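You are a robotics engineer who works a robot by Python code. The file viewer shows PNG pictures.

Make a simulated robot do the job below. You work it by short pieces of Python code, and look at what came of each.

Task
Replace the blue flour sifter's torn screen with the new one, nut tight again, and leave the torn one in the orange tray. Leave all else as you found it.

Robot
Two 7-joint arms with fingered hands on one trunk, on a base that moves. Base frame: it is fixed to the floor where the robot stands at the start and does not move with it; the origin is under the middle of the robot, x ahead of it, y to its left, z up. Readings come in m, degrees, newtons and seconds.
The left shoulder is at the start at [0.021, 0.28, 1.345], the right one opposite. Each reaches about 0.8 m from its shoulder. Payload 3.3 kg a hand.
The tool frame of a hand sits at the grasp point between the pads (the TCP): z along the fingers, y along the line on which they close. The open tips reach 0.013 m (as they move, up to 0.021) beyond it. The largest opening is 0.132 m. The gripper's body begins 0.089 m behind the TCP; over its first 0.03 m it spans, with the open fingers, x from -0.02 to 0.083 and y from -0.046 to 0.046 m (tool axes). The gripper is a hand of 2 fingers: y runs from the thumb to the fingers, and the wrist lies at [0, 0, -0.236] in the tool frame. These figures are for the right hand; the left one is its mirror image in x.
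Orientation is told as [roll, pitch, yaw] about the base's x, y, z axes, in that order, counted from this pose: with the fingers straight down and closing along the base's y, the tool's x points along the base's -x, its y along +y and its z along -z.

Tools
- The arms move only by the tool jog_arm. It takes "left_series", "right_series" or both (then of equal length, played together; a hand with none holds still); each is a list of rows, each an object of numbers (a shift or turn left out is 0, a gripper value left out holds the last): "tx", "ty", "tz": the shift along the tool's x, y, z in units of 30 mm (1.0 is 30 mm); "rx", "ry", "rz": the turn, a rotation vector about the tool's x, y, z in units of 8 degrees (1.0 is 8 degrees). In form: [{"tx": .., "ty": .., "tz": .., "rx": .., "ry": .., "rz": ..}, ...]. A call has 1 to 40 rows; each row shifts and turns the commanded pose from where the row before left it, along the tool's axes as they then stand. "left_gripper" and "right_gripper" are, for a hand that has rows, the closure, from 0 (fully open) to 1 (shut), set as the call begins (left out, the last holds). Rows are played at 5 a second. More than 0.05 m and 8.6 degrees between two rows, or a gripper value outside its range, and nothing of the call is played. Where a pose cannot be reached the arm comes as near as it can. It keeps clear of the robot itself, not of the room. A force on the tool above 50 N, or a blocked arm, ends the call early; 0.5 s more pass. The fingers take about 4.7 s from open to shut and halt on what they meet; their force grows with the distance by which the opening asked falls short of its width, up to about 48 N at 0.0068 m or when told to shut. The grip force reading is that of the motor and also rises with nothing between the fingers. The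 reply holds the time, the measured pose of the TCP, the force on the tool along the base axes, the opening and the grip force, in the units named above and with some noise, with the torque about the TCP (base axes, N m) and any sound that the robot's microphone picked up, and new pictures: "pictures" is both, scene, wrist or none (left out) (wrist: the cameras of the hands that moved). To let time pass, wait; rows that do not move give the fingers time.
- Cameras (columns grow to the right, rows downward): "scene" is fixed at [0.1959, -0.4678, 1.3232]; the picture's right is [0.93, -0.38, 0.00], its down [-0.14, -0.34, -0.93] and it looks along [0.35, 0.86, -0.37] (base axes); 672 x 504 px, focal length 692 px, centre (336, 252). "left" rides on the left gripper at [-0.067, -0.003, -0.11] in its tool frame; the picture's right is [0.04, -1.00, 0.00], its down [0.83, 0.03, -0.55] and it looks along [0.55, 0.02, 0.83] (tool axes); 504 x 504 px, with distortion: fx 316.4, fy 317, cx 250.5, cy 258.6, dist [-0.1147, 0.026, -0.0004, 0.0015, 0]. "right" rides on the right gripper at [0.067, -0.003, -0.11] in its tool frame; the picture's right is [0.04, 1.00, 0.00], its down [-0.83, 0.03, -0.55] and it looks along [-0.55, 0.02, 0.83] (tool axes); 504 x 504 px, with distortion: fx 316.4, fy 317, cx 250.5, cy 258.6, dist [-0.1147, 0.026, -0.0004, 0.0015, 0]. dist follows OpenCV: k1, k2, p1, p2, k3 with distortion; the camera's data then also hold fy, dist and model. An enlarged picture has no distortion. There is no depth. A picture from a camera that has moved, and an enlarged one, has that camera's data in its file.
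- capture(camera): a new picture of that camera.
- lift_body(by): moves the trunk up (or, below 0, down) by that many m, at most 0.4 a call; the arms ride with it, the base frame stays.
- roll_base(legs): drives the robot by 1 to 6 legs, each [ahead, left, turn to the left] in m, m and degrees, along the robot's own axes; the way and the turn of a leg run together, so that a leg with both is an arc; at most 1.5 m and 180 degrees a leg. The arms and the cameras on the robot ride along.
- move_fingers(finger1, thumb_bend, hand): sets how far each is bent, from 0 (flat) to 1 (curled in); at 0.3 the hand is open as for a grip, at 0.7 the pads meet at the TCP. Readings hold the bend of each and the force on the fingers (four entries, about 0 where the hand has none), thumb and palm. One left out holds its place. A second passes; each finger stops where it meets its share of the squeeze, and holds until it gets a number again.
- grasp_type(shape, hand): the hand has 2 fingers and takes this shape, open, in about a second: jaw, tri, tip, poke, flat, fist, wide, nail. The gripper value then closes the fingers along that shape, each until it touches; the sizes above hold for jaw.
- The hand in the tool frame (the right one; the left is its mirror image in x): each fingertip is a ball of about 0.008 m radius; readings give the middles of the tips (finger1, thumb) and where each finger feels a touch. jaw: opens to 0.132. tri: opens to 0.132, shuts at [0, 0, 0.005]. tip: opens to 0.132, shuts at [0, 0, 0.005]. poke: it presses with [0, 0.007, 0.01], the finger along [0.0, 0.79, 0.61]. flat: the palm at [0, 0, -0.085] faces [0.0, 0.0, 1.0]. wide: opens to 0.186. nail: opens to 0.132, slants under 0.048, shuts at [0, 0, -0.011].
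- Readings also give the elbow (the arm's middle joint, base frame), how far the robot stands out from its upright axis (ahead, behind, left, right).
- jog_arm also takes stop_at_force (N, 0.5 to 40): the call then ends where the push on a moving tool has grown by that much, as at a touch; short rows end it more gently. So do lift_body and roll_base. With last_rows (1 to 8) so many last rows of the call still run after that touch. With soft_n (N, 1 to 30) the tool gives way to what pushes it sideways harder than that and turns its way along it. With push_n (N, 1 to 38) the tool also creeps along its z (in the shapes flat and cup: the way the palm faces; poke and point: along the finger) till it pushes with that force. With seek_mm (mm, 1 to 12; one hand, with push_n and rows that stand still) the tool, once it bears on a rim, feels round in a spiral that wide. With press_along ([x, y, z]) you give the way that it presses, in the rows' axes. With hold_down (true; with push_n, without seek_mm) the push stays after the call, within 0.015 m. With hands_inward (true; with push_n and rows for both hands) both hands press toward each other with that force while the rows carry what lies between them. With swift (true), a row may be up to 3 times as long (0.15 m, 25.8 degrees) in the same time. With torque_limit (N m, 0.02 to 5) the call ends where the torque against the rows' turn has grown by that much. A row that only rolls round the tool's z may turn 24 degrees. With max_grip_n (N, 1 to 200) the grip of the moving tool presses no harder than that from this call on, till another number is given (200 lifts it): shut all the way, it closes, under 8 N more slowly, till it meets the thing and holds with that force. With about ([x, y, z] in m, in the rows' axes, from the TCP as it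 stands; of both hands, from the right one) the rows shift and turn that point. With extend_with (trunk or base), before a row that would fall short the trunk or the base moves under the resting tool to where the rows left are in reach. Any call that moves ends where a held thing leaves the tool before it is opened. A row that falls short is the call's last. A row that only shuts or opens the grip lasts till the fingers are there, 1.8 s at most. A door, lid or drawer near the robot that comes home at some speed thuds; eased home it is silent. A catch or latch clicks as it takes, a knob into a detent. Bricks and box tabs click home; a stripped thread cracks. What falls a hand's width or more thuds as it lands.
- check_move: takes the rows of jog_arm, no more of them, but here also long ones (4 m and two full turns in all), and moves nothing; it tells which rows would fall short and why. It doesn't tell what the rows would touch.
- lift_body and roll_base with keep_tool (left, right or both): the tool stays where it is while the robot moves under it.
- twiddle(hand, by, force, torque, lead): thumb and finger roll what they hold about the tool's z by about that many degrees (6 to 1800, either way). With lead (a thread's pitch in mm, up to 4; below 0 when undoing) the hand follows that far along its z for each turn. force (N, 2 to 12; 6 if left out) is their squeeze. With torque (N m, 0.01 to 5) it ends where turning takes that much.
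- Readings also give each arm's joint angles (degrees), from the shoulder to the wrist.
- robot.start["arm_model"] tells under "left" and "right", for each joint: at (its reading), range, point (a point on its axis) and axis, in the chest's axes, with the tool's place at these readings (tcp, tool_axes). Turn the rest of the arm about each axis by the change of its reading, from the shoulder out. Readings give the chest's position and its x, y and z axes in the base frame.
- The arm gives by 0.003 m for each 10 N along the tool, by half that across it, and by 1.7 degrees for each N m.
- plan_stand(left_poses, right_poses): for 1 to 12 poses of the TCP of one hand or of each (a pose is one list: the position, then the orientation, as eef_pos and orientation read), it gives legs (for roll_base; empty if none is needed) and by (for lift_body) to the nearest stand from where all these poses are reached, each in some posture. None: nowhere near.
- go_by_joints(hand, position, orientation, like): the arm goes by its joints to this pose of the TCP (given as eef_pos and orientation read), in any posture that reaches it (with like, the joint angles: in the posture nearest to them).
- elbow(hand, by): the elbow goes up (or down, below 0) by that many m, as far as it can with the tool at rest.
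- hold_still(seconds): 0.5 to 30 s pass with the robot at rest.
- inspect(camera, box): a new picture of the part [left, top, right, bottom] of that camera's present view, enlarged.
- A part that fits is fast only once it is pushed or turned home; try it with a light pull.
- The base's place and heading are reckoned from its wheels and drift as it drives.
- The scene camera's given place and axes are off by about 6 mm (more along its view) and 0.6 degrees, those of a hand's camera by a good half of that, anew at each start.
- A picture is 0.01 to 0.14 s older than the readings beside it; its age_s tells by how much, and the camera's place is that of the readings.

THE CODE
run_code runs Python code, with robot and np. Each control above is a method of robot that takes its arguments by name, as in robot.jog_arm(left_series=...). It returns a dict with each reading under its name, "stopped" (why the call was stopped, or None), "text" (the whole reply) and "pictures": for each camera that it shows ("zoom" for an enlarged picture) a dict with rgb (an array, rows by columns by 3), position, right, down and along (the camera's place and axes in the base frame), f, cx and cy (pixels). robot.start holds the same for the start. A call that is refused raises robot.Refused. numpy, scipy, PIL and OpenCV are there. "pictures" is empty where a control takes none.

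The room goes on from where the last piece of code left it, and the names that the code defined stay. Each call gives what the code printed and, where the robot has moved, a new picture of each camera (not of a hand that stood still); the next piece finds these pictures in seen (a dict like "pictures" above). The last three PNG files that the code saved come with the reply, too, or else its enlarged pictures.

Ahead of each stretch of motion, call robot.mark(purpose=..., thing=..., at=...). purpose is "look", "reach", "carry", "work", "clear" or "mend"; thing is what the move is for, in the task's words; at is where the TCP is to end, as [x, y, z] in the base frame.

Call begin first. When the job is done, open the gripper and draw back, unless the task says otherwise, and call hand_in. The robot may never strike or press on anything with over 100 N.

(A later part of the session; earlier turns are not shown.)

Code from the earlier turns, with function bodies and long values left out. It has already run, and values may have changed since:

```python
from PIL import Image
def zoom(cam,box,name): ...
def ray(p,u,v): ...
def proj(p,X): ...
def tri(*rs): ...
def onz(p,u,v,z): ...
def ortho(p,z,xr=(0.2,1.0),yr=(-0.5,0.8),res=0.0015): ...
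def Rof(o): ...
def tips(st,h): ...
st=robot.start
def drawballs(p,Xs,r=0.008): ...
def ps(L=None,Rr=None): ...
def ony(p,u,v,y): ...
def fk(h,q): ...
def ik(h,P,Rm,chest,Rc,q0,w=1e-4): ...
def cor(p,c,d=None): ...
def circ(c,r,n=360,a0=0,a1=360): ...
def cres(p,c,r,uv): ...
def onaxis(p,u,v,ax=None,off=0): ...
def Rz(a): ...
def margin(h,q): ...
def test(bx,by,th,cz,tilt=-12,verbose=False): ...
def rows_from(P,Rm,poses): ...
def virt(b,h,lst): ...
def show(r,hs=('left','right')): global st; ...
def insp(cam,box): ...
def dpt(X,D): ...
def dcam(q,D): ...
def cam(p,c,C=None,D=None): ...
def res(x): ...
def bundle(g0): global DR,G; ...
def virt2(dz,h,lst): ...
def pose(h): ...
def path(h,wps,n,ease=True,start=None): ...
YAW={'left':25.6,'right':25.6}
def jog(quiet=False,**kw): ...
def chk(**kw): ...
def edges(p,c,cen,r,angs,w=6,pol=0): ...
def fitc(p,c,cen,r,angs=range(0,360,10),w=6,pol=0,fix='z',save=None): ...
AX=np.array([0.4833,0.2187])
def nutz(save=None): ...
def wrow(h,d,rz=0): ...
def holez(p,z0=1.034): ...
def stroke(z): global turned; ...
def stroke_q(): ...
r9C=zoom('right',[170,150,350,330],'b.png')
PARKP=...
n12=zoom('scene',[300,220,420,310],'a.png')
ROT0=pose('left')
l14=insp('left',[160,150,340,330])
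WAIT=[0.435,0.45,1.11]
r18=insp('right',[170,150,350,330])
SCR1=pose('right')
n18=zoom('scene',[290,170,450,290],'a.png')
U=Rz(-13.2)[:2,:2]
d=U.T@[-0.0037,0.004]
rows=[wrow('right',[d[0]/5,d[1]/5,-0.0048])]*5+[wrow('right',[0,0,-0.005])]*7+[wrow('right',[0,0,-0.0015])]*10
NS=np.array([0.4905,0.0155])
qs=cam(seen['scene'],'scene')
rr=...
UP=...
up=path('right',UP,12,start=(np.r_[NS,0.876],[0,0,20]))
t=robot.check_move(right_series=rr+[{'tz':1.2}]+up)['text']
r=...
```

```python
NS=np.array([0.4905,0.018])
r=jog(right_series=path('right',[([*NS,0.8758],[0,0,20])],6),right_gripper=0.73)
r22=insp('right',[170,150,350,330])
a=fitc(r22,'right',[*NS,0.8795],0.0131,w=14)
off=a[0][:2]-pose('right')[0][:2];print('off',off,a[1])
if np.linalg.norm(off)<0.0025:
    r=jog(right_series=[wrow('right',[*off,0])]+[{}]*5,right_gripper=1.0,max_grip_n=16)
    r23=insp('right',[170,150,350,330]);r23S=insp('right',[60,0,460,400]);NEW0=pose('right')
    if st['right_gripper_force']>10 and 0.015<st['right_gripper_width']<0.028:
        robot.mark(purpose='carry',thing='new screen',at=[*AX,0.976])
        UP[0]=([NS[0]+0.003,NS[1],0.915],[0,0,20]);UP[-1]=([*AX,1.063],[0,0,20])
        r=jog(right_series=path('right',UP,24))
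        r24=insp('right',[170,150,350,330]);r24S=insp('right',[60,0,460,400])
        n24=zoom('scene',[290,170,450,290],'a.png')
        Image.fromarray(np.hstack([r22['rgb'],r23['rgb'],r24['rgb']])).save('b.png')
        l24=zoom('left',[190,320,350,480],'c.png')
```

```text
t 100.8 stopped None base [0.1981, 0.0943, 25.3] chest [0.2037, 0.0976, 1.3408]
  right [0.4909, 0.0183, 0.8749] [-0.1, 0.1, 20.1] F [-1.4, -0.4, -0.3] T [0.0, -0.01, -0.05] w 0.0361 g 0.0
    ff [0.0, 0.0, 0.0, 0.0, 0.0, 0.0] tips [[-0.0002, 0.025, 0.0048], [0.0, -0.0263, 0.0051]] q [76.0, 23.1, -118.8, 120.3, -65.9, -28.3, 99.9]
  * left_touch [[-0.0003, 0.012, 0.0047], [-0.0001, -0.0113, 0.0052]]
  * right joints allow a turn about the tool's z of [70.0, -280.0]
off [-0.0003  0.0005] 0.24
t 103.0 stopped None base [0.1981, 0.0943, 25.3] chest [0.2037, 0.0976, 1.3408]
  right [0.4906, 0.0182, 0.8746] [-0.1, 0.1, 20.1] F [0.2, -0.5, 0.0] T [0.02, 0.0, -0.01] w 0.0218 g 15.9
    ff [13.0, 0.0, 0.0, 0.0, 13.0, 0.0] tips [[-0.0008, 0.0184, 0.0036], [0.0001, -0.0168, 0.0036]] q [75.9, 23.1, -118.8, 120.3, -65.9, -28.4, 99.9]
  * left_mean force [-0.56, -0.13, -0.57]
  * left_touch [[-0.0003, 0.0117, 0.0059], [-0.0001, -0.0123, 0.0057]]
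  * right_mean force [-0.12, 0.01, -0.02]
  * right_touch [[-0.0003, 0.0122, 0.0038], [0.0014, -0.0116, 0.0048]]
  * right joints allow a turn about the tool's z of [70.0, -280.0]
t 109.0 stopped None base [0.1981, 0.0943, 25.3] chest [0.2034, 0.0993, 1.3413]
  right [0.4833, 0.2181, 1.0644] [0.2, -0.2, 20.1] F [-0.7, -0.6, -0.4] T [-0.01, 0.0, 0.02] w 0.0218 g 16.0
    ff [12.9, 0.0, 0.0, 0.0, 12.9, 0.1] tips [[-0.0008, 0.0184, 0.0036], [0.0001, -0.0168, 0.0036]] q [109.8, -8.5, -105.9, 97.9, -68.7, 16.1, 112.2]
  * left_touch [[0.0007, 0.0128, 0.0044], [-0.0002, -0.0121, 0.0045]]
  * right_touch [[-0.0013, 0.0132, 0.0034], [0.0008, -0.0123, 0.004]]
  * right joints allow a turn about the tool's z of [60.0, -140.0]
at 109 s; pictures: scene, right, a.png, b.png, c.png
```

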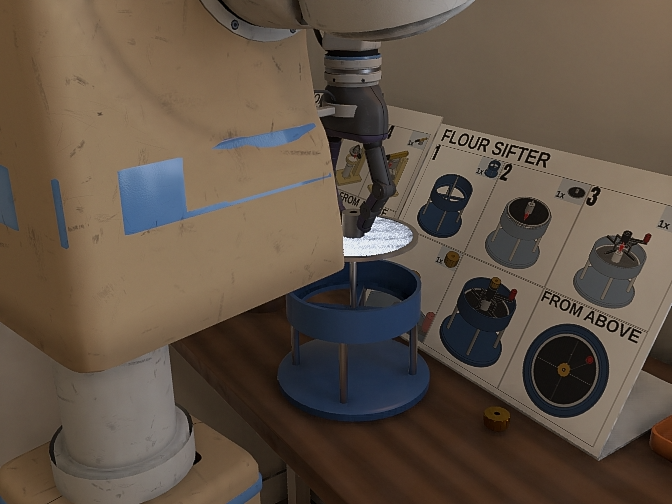

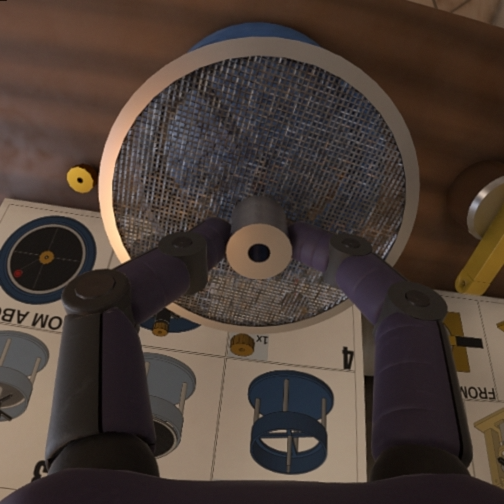

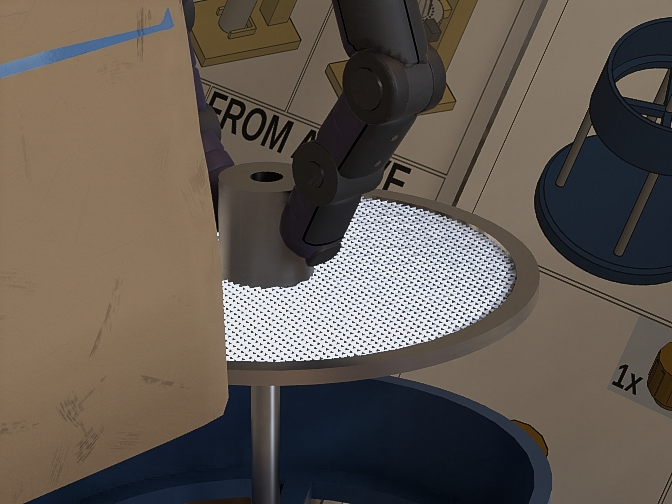

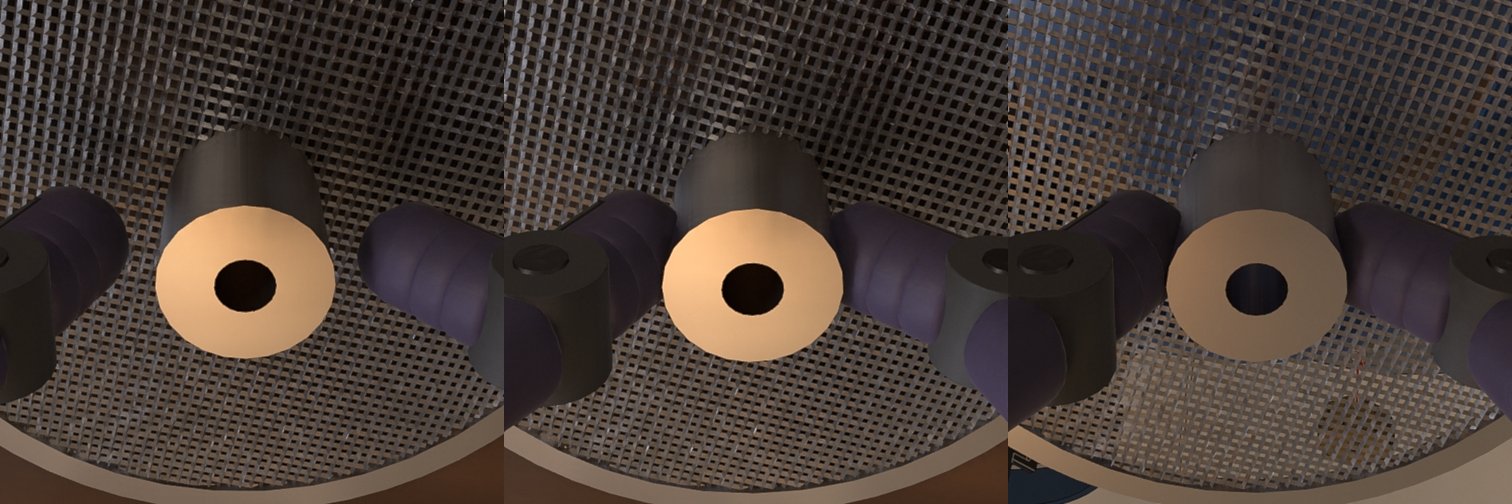

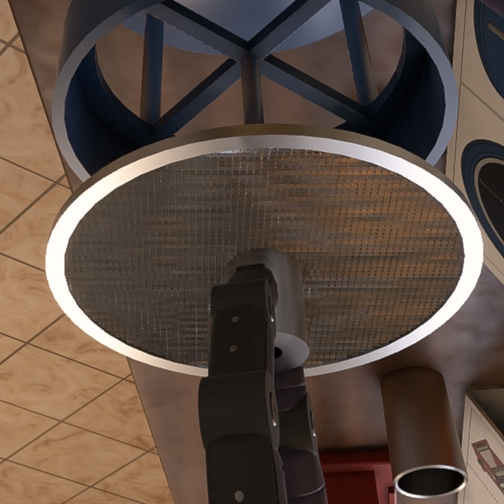

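```python
P,o=pose('right');zh=P[2]+0.0047
print('scene',onaxis(cam(n24,'scene'),267,177),'post',onaxis(cam(n24,'scene'),265.5,400),'old',onaxis(cam(n18,'scene'),265,166))
print('hand hub',fitc(r24,'right',[*AX,zh],0.0131,w=14)[:2],'disc',fitc(r24S,'right',[*AX,zh-0.0258],0.0742,w=6)[:2])
print('old hub',fitc(r18,'right',[*AX,SCR1[0][2]+0.0038],0.0131,w=14)[:2])
l24b=insp('left',[170,290,370,490])
print('left disc',fitc(l24b,'left',[*AX,zh-0.0258],0.0742,w=8,pol=-1,save='a.png')[:2],'rim',fitc(l24b,'left',[*AX,0.9825],0.0798,angs=range(-10,210,6),w=5,save='b.png')[:2])
```

```text
scene [0.4841 0.2183 1.0692] post [0.4837 0.2185 1.0038] old [0.4836 0.2186 1.0723]
hand hub (array([0.4826, 0.2175, 0.0131]), 0.21) disc (array([0.4825, 0.2174, 0.0742]), 0.12)
old hub (array([0.484 , 0.2196, 0.0131]), 0.38)
left disc (array([0.4817, 0.2173, 0.0736]), 0.64) rim (array([0.4819, 0.219 , 0.0798]), 0.13)
at 109 s; pictures: a.png, b.png
```

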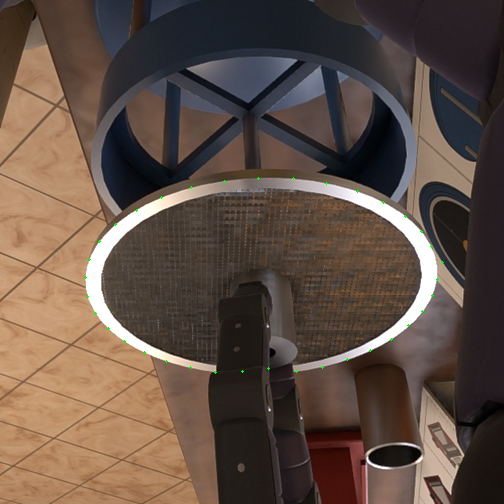

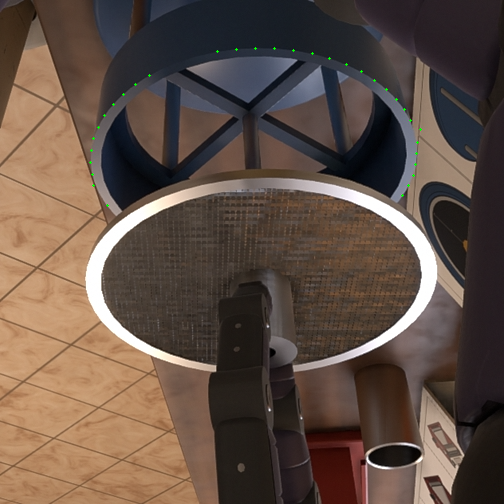

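```python
rows=[wrow('right',[0.0001,0.0014,-0.002]),wrow('right',[0,0,-0.003])]+[wrow('right',[0,0,-0.004])]*20+[wrow('right',[0,0,-0.0015])]*6
r=jog(right_series=rows,stop_at_force=4)
r25=insp('right',[170,150,350,330]);r25S=zoom('right',[60,0,460,400],'b.png')
n25=zoom('scene',[275,210,435,330],'a.png')
```

```text
t 115.1 stopped stopped in row 28 (right hand): the force on the tool changed by as much as was asked; the commanded pose now lies on the row's line, as far along as the tool got base [0.1981, 0.0943, 25.3] chest [0.2034, 0.0995, 1.3413]
  right [0.482, 0.2196, 0.9741] [0.1, -0.2, 20.1] F [0.7, 0.0, -0.7] T [0.0, 0.0, 0.01] w 0.0224 g 16.0
    ff [14.1, 0.1, 0.0, 0.0, 14.0, 0.1] tips [[-0.0008, 0.0184, 0.0036], [0.0001, -0.0168, 0.0036]] q [97.5, -11.7, -114.6, 91.6, -63.8, 6.0, 108.6]
  * left_touch [[0.0007, 0.0119, 0.0055], [-0.0001, -0.0114, 0.0046]]
  * right_touch [[-0.0013, 0.0132, 0.004], [0.0009, -0.0122, 0.0034]]
  * right joints allow a turn about the tool's z of [70.0, -80.0]
  * stopped in row 28 (right hand) the force on the tool changed by as much as was asked; the commanded pose now lies on the row's line, as far along as the tool got
at 115 s; pictures: scene, right, b.png, a.png
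```

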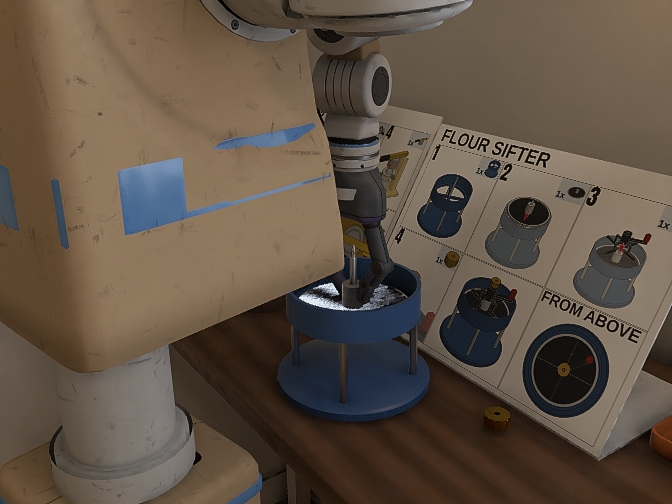

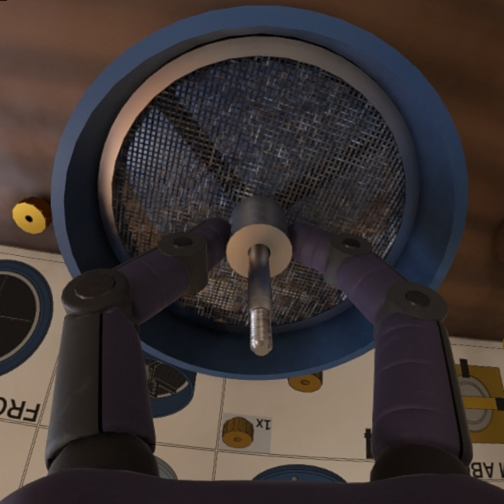

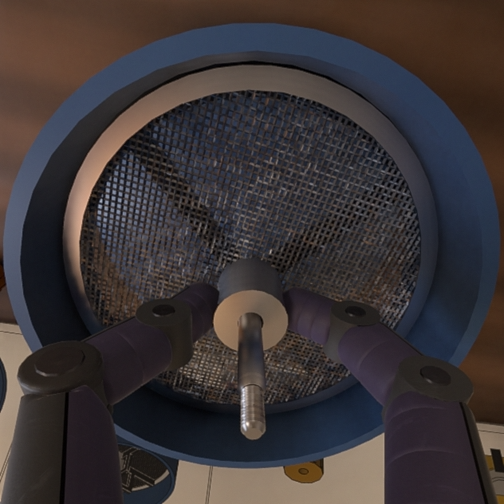

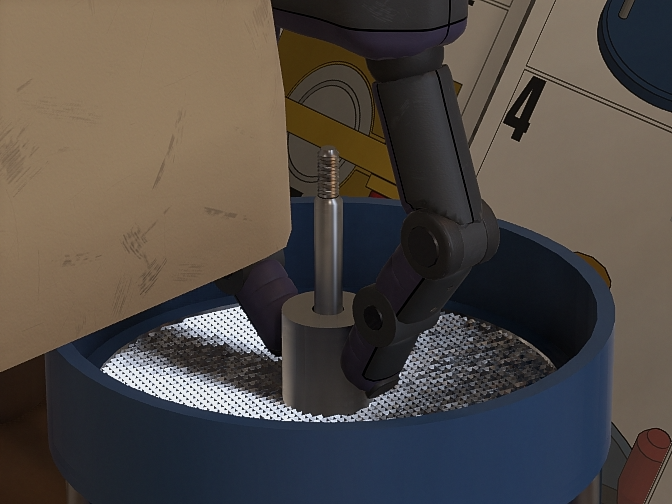

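```python
zt=onaxis(cam(n25,'scene'),327,329,off=0.013)[2];print('hub top',zt)
P,o=pose('right')
NUT=PARKP[0][:2]
rr=path('right',[([P[0],P[1],1.035],[0,0,20]),([0.50,0.195,1.062],[0,0,20]),([0.575,0.085,1.03],[0,0,20]),([*NUT,0.96],[0,0,20.6]),([*NUT,0.90],[0,0,20.6])],24)+[{}]*3
ll=[{}]*11+path('left',[([0.465,0.32,1.108],[0,0,88]),([0.4833,0.2190,1.095],[0,0,79.8])],16)
t=robot.check_move(right_series=rr,left_series=ll)['text'];print(t)
if abs(zt-0.980)<0.0012 and t.startswith('every'):
    robot.mark(purpose='clear',thing='new screen',at=[P[0],P[1],1.05])
    r=jog(right_series=[{}],right_gripper=0.70)
    robot.mark(purpose='carry',thing='crank rotor',at=[*ROT0[0]])
    r=jog(right_series=rr,left_series=ll)
    n26=zoom('scene',[290,170,450,290],'a.png')
    l26=insp('left',[160,150,340,330]);l26S=insp('left',[70,0,430,360])
    Image.fromarray(np.hstack([l14['rgb'],l26['rgb']])).save('b.png')
    r26=zoom('right',[170,120,350,300],'c.png')
```

```text
hub top 0.980060510932186
every row is in reach
left fingertips at the last pose, as now bent (base frame): [[0.467, 0.222, 1.089], [0.5, 0.216, 1.09]]
right fingertips at the last pose, as now bent (base frame): [[0.585, 0.083, 0.896], [0.597, 0.051, 0.896]]
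t 116.0 stopped None base [0.1981, 0.0943, 25.3] chest [0.2034, 0.0995, 1.3413]
  right [0.4821, 0.2201, 0.9737] [0.2, -0.2, 20.1] F [-0.4, 0.0, -0.4] T [0.03, 0.03, -0.02] w 0.041 g 0.0
    ff [0.0, 0.1, 0.0, 0.1, 0.0, 0.0] tips [[0.0004, 0.0267, 0.0048], [0.0002, -0.0275, 0.0037]] q [97.4, -11.8, -114.6, 91.4, -63.7, 6.0, 108.5]
  * left_mean force [0.05, -0.09, -0.34]
  * left_touch [[0.0, 0.0121, 0.0053], [-0.0002, -0.012, 0.0047]]
  * right_mean force [-0.1, -0.07, 0.32]
  * right joints allow a turn about the tool's z of [70.0, -80.0]
t 122.6 stopped None base [0.1981, 0.0943, 25.3] chest [0.2053, 0.0983, 1.3413]
  left [0.4843, 0.2185, 1.0946] [-0.1, 0.1, 79.8] F [1.0, 0.4, -1.3] T [0.0, -0.02, 0.0] w 0.0182 g 18.3
    ff [17.4, 0.0, 0.0, 0.1, 18.3, 0.1] tips [[-0.0009, 0.0172, 0.0051], [0.0004, -0.017, 0.0037]] q [116.3, -12.9, -106.3, 92.6, -66.3, 24.1, -18.7]
  right [0.591, 0.0659, 0.8992] [0.2, 0.1, 20.5] F [0.1, 0.1, 0.4] T [0.01, 0.03, -0.01] w 0.0378 g 0.1
    ff [0.0, 0.0, 0.0, 0.0, 0.1, 0.0] tips [[0.0002, 0.0267, 0.0064], [0.0009, -0.0292, 0.0051]] q [88.5, 20.2, -123.1, 101.4, -56.9, -8.1, 84.3]
  * left_touch [[-0.0004, 0.0121, 0.0049], [0.0003, -0.0119, 0.0049]]
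  * left joints allow a turn about the tool's z of [40.0, -190.0]
  * right joints allow a turn about the tool's z of [90.0, -260.0]
at 123 s; pictures: scene, right, left, a.png, b.png, c.png
```

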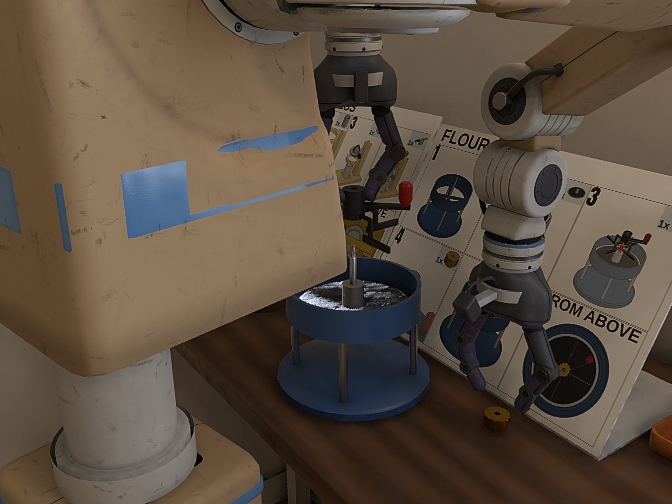

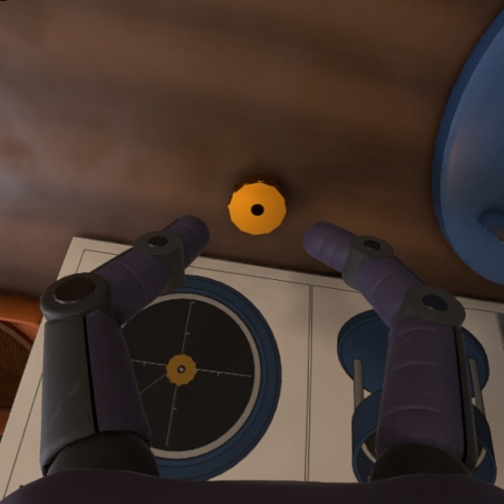

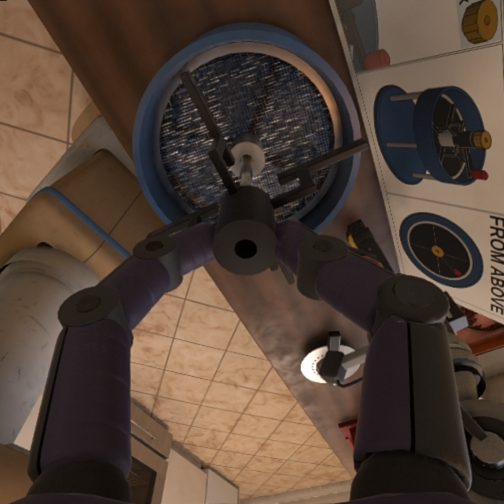

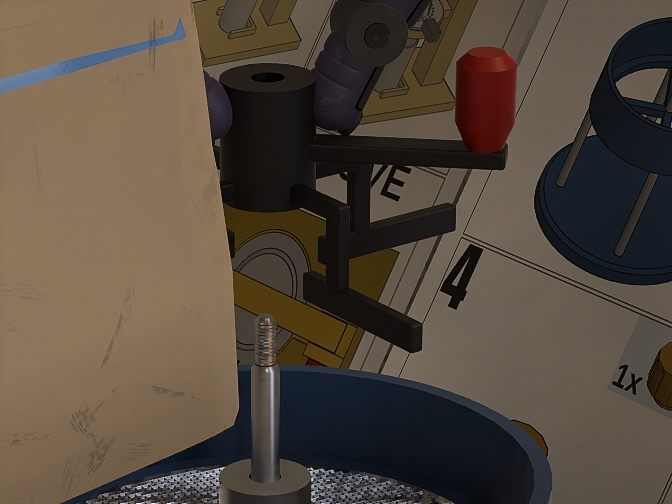

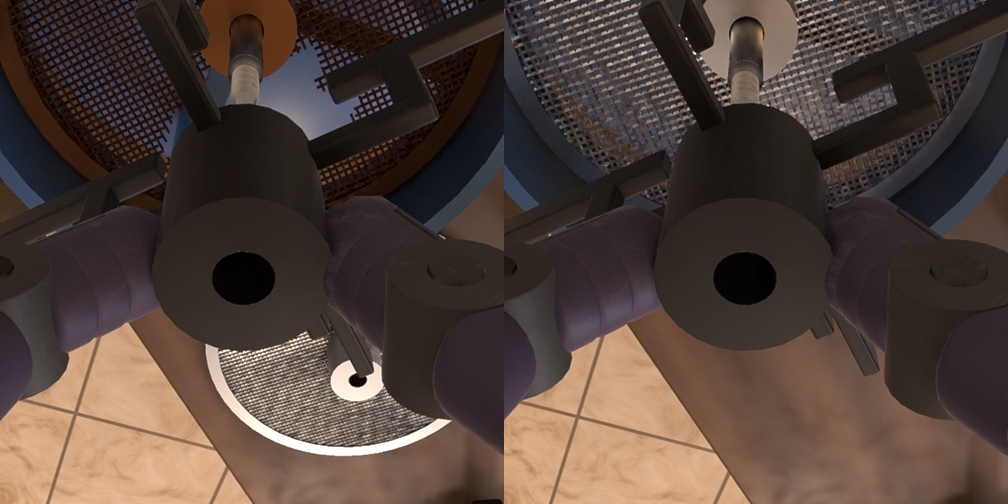

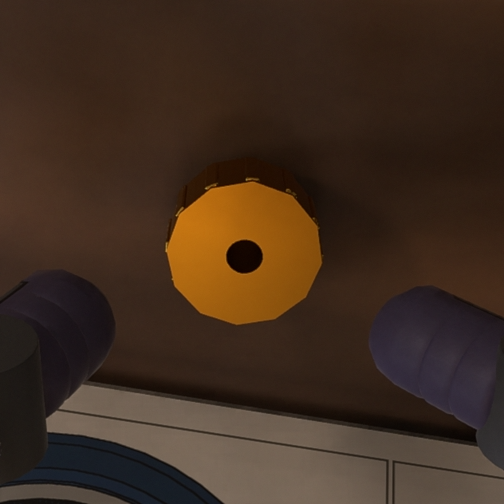

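```python
rows=[wrow('left',[-0.0004,0.0003,-0.0048])]*2+[wrow('left',[0,0,-0.005])]*4+[wrow('left',[0,0,-0.004])]*12+[wrow('left',[0,0,-0.0015])]*7
r=jog(left_series=rows,stop_at_force=4)
n27=zoom('scene',[300,220,420,310],'a.png')
l27=zoom('left',[160,150,340,330],'b.png')
Image.fromarray(np.hstack([n12['rgb'],n27['rgb']])).save('a.png')
print(fitc(r26,'right',[*NUT,0.8687],0.0137,w=12,pol=-1)[:2])
```

```text
t 128.0 stopped stopped in row 24 (left hand): the force on the tool changed by as much as was asked; the commanded pose now lies on the row's line, as far along as the tool got base [0.1981, 0.0943, 25.3] chest [0.2053, 0.0978, 1.3413]
  left [0.483, 0.2196, 1.0114] [-0.1, 0.1, 79.8] F [0.1, -1.1, 1.0] T [-0.01, 0.0, -0.01] w 0.0183 g 18.1
    ff [17.5, 0.1, 0.0, 0.1, 19.5, 0.0] tips [[-0.0009, 0.0172, 0.0051], [0.0004, -0.017, 0.0037]] q [105.2, -15.5, -114.1, 90.2, -61.7, 14.0, -19.5]
  * left_touch [[-0.0004, 0.0119, 0.005], [0.0004, -0.0123, 0.0053]]
  * left joints allow a turn about the tool's z of [10.0, -200.0]
  * stopped in row 24 (left hand) the force on the tool changed by as much as was asked; the commanded pose now lies on the row's line, as far along as the tool got
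(array([0.5901, 0.0665, 0.0138]), 0.6)
at 128 s; pictures: scene, left, b.png, a.png
```

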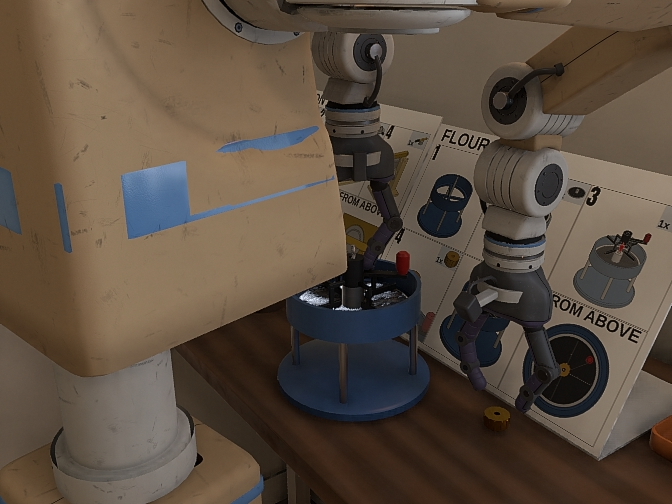

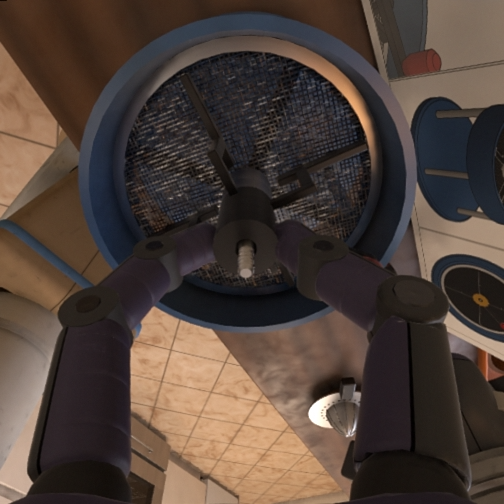

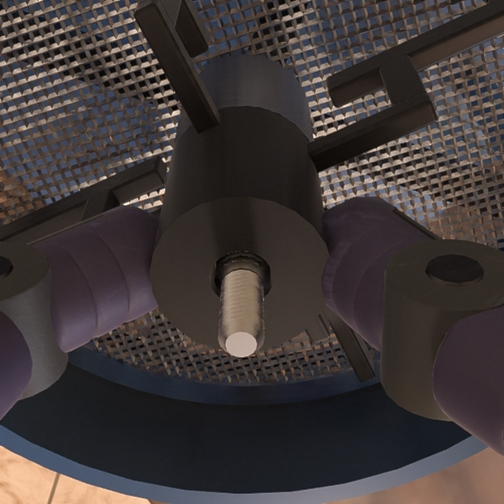

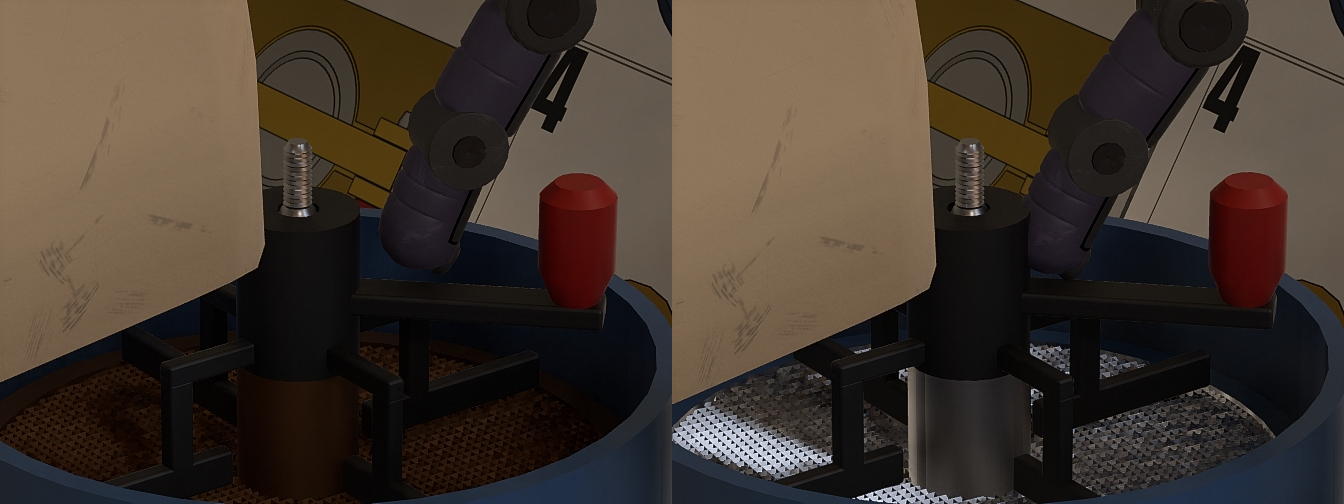

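```python
robot.mark(purpose='reach',thing='nut',at=[0.5901,0.0665,0.8672])
r=jog(right_series=path('right',[([0.5901,0.0665,0.8672],[0,0,32.5])],7),right_gripper=0.73,left_series=[{}]*7,left_gripper=0.72)
r28=insp('right',[170,150,350,330])
a=fitc(r28,'right',[*NUT,0.8687],0.0137,w=14,pol=-1);off=a[0][:2]-pose('right')[0][:2];print('off',off)
P,o=pose('left')
ll=path('left',[([P[0],P[1],1.05],[0,0,80]),([0.472,0.29,1.10],[0,0,86]),(WAIT,[0,0,98])],14)
if np.linalg.norm(off)<0.0025 and st['left_gripper_force']<1:
    r=jog(right_series=[wrow('right',[*off,0])]+[{}]*13,right_gripper=1.0,max_grip_n=12,left_series=ll)
    r29=insp('right',[170,150,350,330]);NUT0=pose('right')
    Image.fromarray(np.hstack([r28['rgb'],r29['rgb']])).save('b.png')
    s29=zoom('scene',[440,370,560,460],'a.png')
```

```text
t 129.9 stopped None base [0.1981, 0.0943, 25.3] chest [0.2054, 0.098, 1.3397]
  left [0.483, 0.2199, 1.0111] [-0.1, 0.1, 79.8] F [0.4, -0.3, -0.9] T [0.02, 0.03, 0.0] w 0.0366 g 0.0
    ff [0.0, 0.0, 0.0, 0.0, 0.1, 0.0] tips [[-0.0013, 0.0272, 0.0061], [-0.0003, -0.0273, 0.0053]] q [105.3, -15.5, -114.0, 90.3, -61.7, 14.1, -19.4]
  right [0.5905, 0.0664, 0.8698] [-0.1, 0.1, 32.6] F [0.1, 0.4, 0.0] T [-0.04, 0.01, -0.01] w 0.0347 g 0.1
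    ff [0.0, 0.0, 0.0, 0.1, 0.1, 0.0] tips [[-0.0002, 0.0252, 0.0049], [-0.0004, -0.0263, 0.0052]] q [83.5, 19.0, -123.0, 96.2, -55.7, -10.1, 69.0]
  * left joints allow a turn about the tool's z of [10.0, -200.0]
  * right joints allow a turn about the tool's z of [110.0, -250.0]
off [-0.0002 -0.0007]
t 133.8 stopped None base [0.1981, 0.0943, 25.3] chest [0.2049, 0.0985, 1.341]
  left [0.4346, 0.449, 1.1104] [0.1, -0.3, 98.0] F [-0.3, 1.0, 0.4] T [0.03, 0.01, 0.0] w 0.0366 g 0.1
    ff [0.1, 0.0, 0.0, 0.0, 0.0, 0.0] tips [[-0.0013, 0.0272, 0.0061], [-0.0003, -0.0273, 0.0053]] q [119.5, 27.2, -114.1, 111.6, -71.7, 20.2, -25.4]
  right [0.5899, 0.0663, 0.869] [-0.1, 0.1, 32.6] F [0.2, -0.4, 0.0] T [0.0, 0.0, -0.02] w 0.0209 g 12.0
    ff [11.5, 0.0, 0.1, 0.0, 11.5, 0.1] tips [[0.0002, 0.018, 0.0042], [-0.0005, -0.0184, 0.0033]] q [83.2, 19.3, -123.2, 96.1, -55.4, -10.2, 68.6]
  * right_touch [[0.0001, 0.0133, 0.0051], [-0.0005, -0.013, 0.0044]]
  * left joints allow a turn about the tool's z of [150.0, -200.0]
  * right joints allow a turn about the tool's z of [110.0, -250.0]
at 134 s; pictures: scene, right, left, b.png, a.png
```

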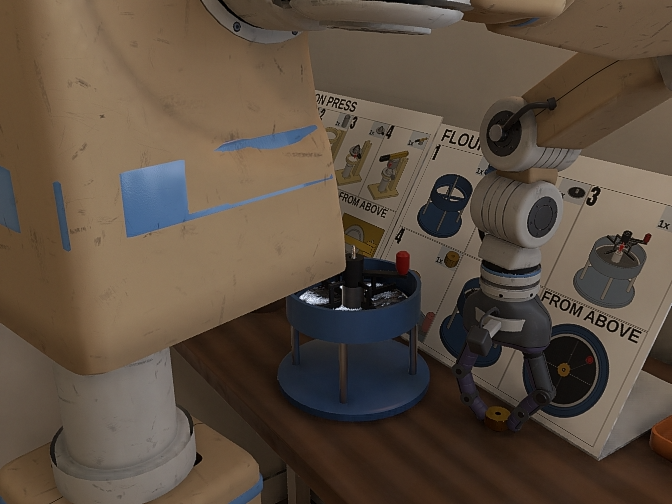

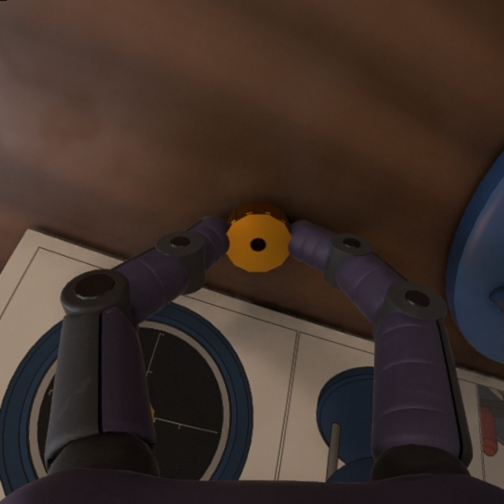

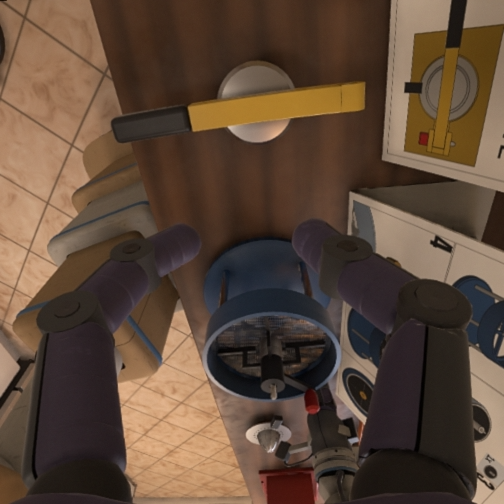

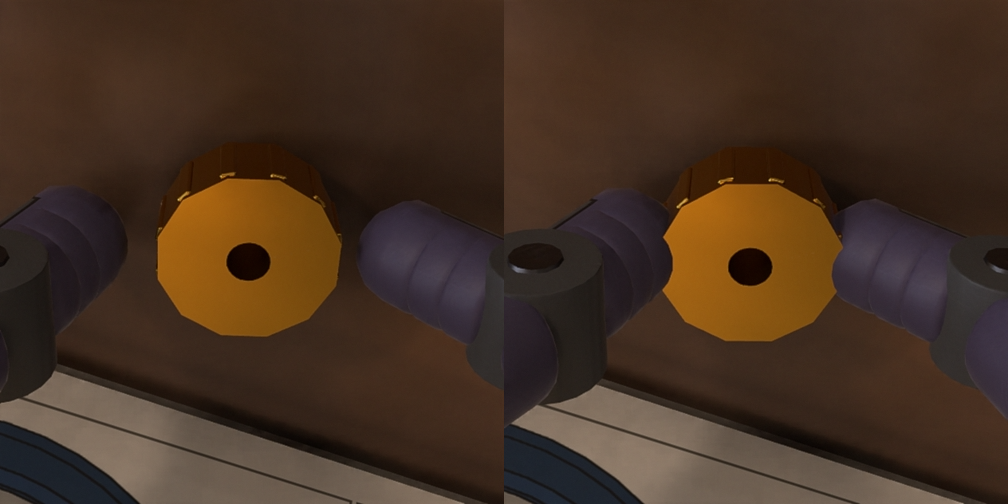

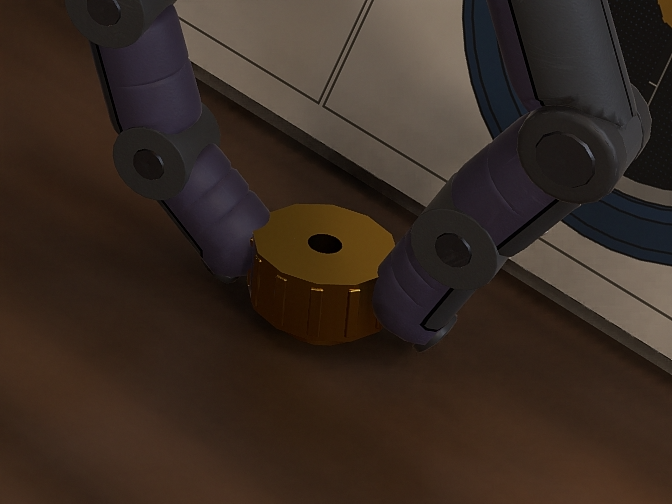

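```python
robot.mark(purpose='carry',thing='nut',at=[*AX,1.038])
P,o=pose('right')
rr=path('right',[([P[0],P[1],0.91],[0,0,34]),([P[0]-0.003,P[1]+0.003,0.98],[0,0,60]),([0.565,0.092,1.052],[0,0,130]),([0.505,0.187,1.073],[0,0,240]),([*AX,1.055],[0,0,288])],28)
print(max(abs(x['rz']) for x in rr)*8)
t=robot.check_move(right_series=rr+[{'tz':0.6}]+[{'rz':3}]*13)['text'];print(t)
if t.startswith('every'):
    r=jog(right_series=rr,swift=True)
    n30=zoom('scene',[300,200,420,290],'a.png')
    r30=insp('right',[170,150,350,330])
    Image.fromarray(np.hstack([r9C['rgb'],r30['rgb']])).save('b.png')
    l30=zoom('left',[230,360,320,450],'c.png')
```

```text
18.275425046506893
Traceback (most recent call last):
  File "code50", line 6, in <module>
    t=robot.check_move(right_series=rr+[{'tz':0.6}]+[{'rz':3}]*13)['text'];print(t)
      ~~~~~~~~~~~~~~~~^^^^^^^^^^^^^^^^^^^^^^^^^^^^^^^^^^^^^^^^^^^^
Refused: the rows must be a list of 1 to 40 entries
at 134 s; pictures: none, as the robot has not moved
```

```python
t=robot.check_move(right_series=rr+[{'tz':0.6}]+[{'rz':6.5}]*6)['text'];print(t)
if t.startswith('every'):
    r=jog(right_series=rr,swift=True)
    n30=zoom('scene',[300,200,420,290],'a.png')
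    r30=insp('right',[170,150,350,330]);r30S=insp('right',[110,0,410,300])
    Image.fromarray(np.hstack([r9C['rgb'],r30['rgb']])).save('b.png')
    l30=zoom('left',[230,360,320,450],'c.png')
```

```text
every row is in reach
right fingertips at the last pose, as now bent (base frame): [[0.49, 0.234, 1.032], [0.475, 0.2, 1.033]]
t 139.9 stopped None base [0.1981, 0.0943, 25.3] chest [0.2027, 0.1001, 1.3404]
  right [0.4822, 0.2183, 1.0553] [0.3, -0.1, -72.0] F [-0.1, -0.1, -0.7] T [-0.02, -0.01, -0.05] w 0.0209 g 11.8
    ff [11.5, 0.0, 0.1, 0.0, 11.5, 0.0] tips [[0.0002, 0.018, 0.0042], [-0.0005, -0.0184, 0.0033]] q [122.9, -14.5, -123.1, 101.1, -43.9, 23.3, -146.6]
  * right_touch [[-0.0003, 0.0135, 0.0049], [-0.0007, -0.0129, 0.0033]]
  * right joints allow a turn about the tool's z of [330.0, 0.0]
at 140 s; pictures: scene, right, a.png, b.png, c.png
```

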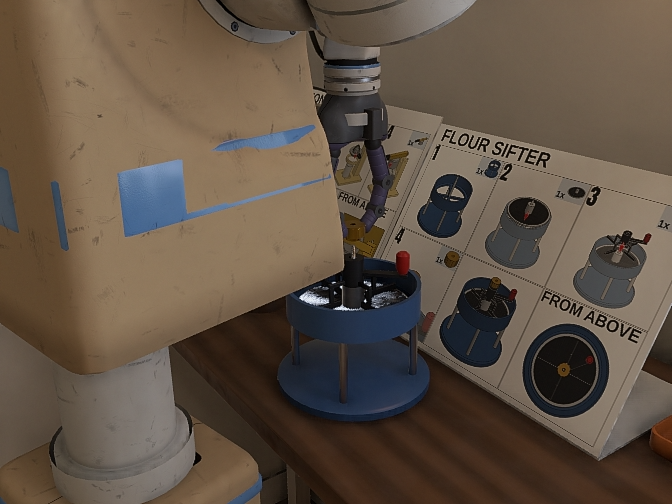

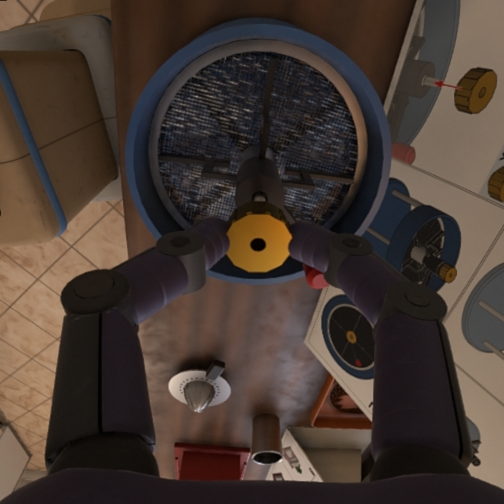

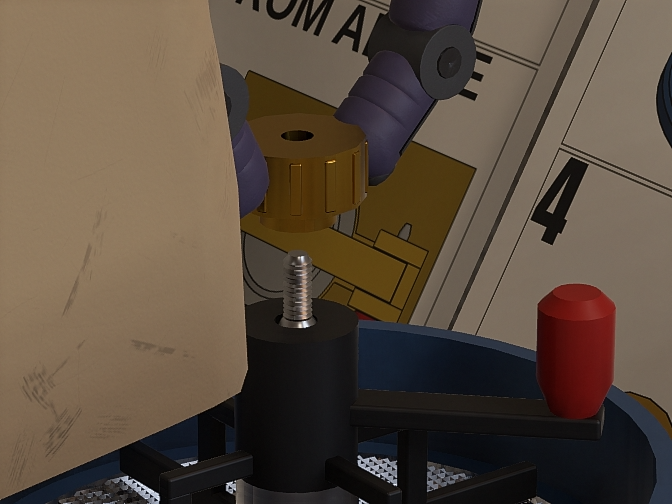

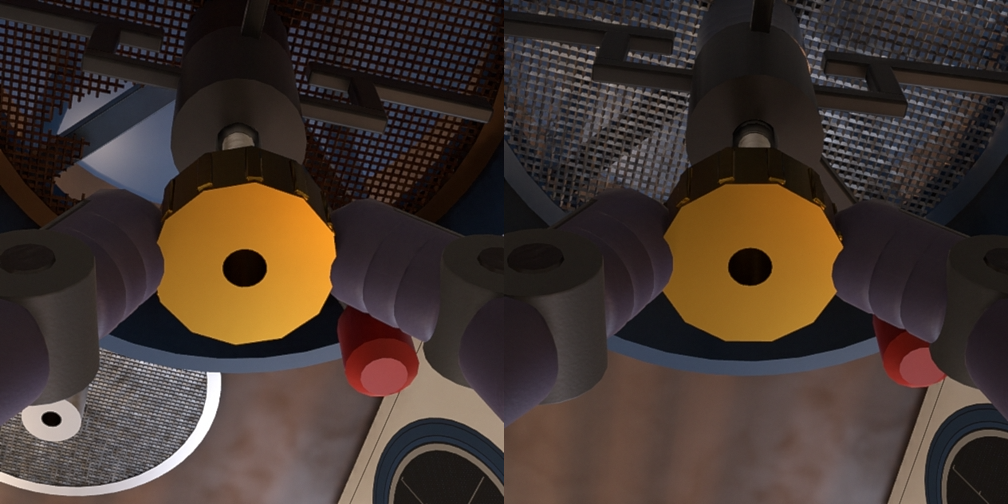

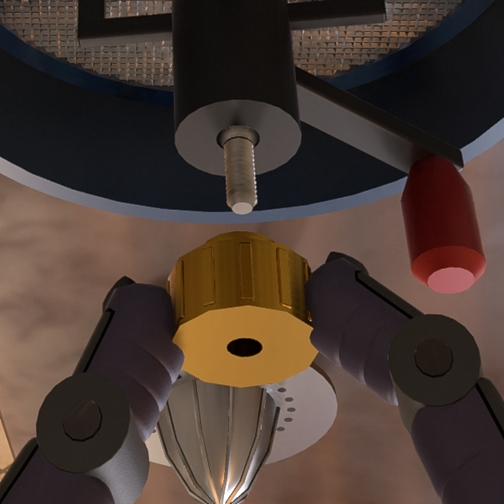

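```python
qs=cam(n30,'scene');ql=cam(l30,'left');qr=cam(r30,'right')
A,ea=tri(ray(qs,298,253),ray(ql,242.5,208));B,eb=tri(ray(qs,297,135),ray(ql,244,347.5))
print(A,ea,B,eb,A-B)
hn=onz(qr,246,266.5,B[2]);rim=fitc(r30S,'right',[*AX,0.9825],0.0798,w=5)
print('hand cam nut',hn,'rim',rim[:2])
d=(A-B)[:2]
if np.linalg.norm(d)<0.003:
    rows=[wrow('right',[*d,-0.002])]+[wrow('right',[0,0,-0.002])]*3+[wrow('right',[0,0,-0.0015])]*9
    r=jog(right_series=rows,stop_at_force=2.5)
    n31=nutz();print(holez(n31,st['right_eef_pos'][2]))
    l31=insp('left',[230,360,320,450])
    Image.fromarray(np.hstack([n31['rgb'],l31['rgb']])).save('a.png')
```

```text
[0.4829 0.2187 1.0285] [0.0009820687655488214, 0.0009820687655488311] [0.4818 0.2166 1.0551] [0.000959408571216631, 0.0009594085712164022] [ 0.0011  0.0021 -0.0266]
hand cam nut [0.4814 0.2175 1.0551] rim (array([0.4816, 0.2198, 0.0805]), 0.12)
t 143.1 stopped stopped in row 13 (right hand): the force on the tool changed by as much as was asked; the commanded pose now lies on the row's line, as far along as the tool got base [0.1981, 0.0943, 25.3] chest [0.2028, 0.0999, 1.3406]
  right [0.4827, 0.2202, 1.0376] [0.2, -0.2, -72.1] F [0.3, -1.4, 0.1] T [-0.04, -0.01, 0.06] w 0.0211 g 11.4
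    ff [11.0, 0.1, 0.1, 0.0, 12.0, 0.0] tips [[0.0002, 0.018, 0.0042], [0.0001, -0.0186, 0.0046]] q [117.8, -14.4, -122.0, 98.9, -47.9, 20.5, -148.9]
  * right_touch [[-0.0002, 0.0133, 0.0051], [-0.0005, -0.0125, 0.0048]]
  * right joints allow a turn about the tool's z of [330.0, -10.0]
  * stopped in row 13 (right hand) the force on the tool changed by as much as was asked; the commanded pose now lies on the row's line, as far along as the tool got
(array([0.4836, 0.2186, 1.0372]), 308)
at 143 s; pictures: scene, right, a.png
```

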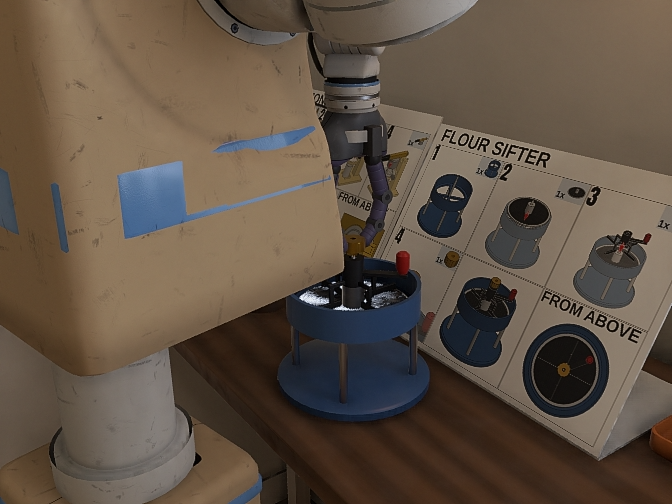

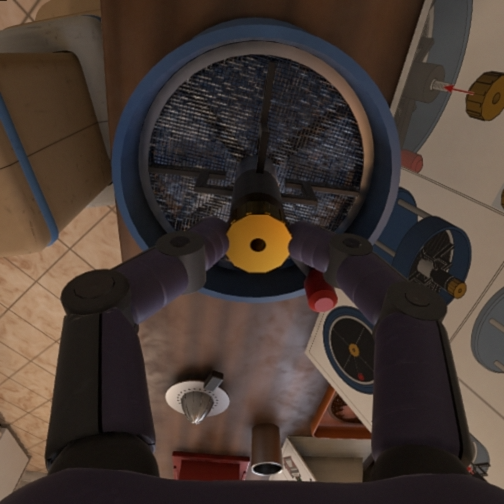

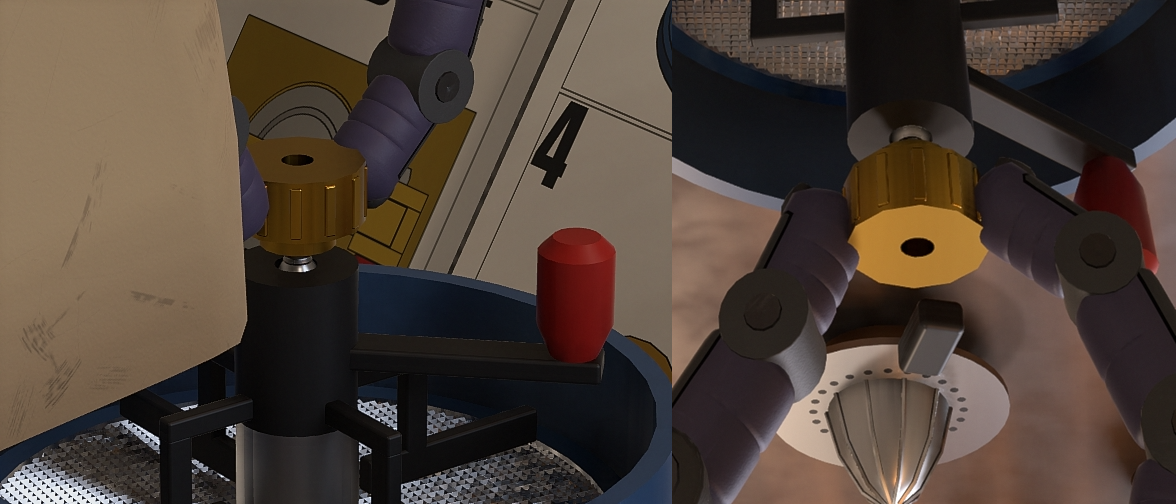

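```python
robot.mark(purpose='work',thing='nut',at=[*AX,1.0325])
rows=[wrow('right',[0,-0.0003,-0.0009],1),{'rz':2}]+[{'rz':3}]*11+[{'rz':2},{'rz':1,'tz':0.015}]
r=jog(right_series=rows,torque_limit=0.15)
n32=nutz();print(holez(n32,1.0365),YAW)
l32=insp('left',[230,360,320,450])
Image.fromarray(np.hstack([n32['rgb'],l32['rgb']])).save('a.png')
r32=zoom('right',[170,150,350,330],'b.png')
```

```text
t 146.5 stopped None base [0.1981, 0.0942, 25.3] chest [0.2029, 0.1, 1.3406]
  right [0.4821, 0.2181, 1.0368] [0.4, 0.1, -24.2] F [-1.0, -0.3, 1.4] T [-0.02, -0.01, 0.05] w 0.0212 g 11.5
    ff [11.5, 0.0, 0.0, 0.0, 12.3, 0.1] tips [[0.0002, 0.018, 0.0042], [0.0001, -0.0186, 0.0046]] q [102.6, -8.5, -104.2, 95.4, -72.6, 10.2, 153.7]
  * right_touch [[-0.0005, 0.0134, 0.0062], [0.0002, -0.0125, 0.0054]]
  * right joints allow a turn about the tool's z of [20.0, -150.0]
(array([0.4801, 0.2201, 1.0382]), 179) {'left': np.float64(98.0), 'right': np.float64(-24.2)}
at 146 s; pictures: scene, right, a.png, b.png
```

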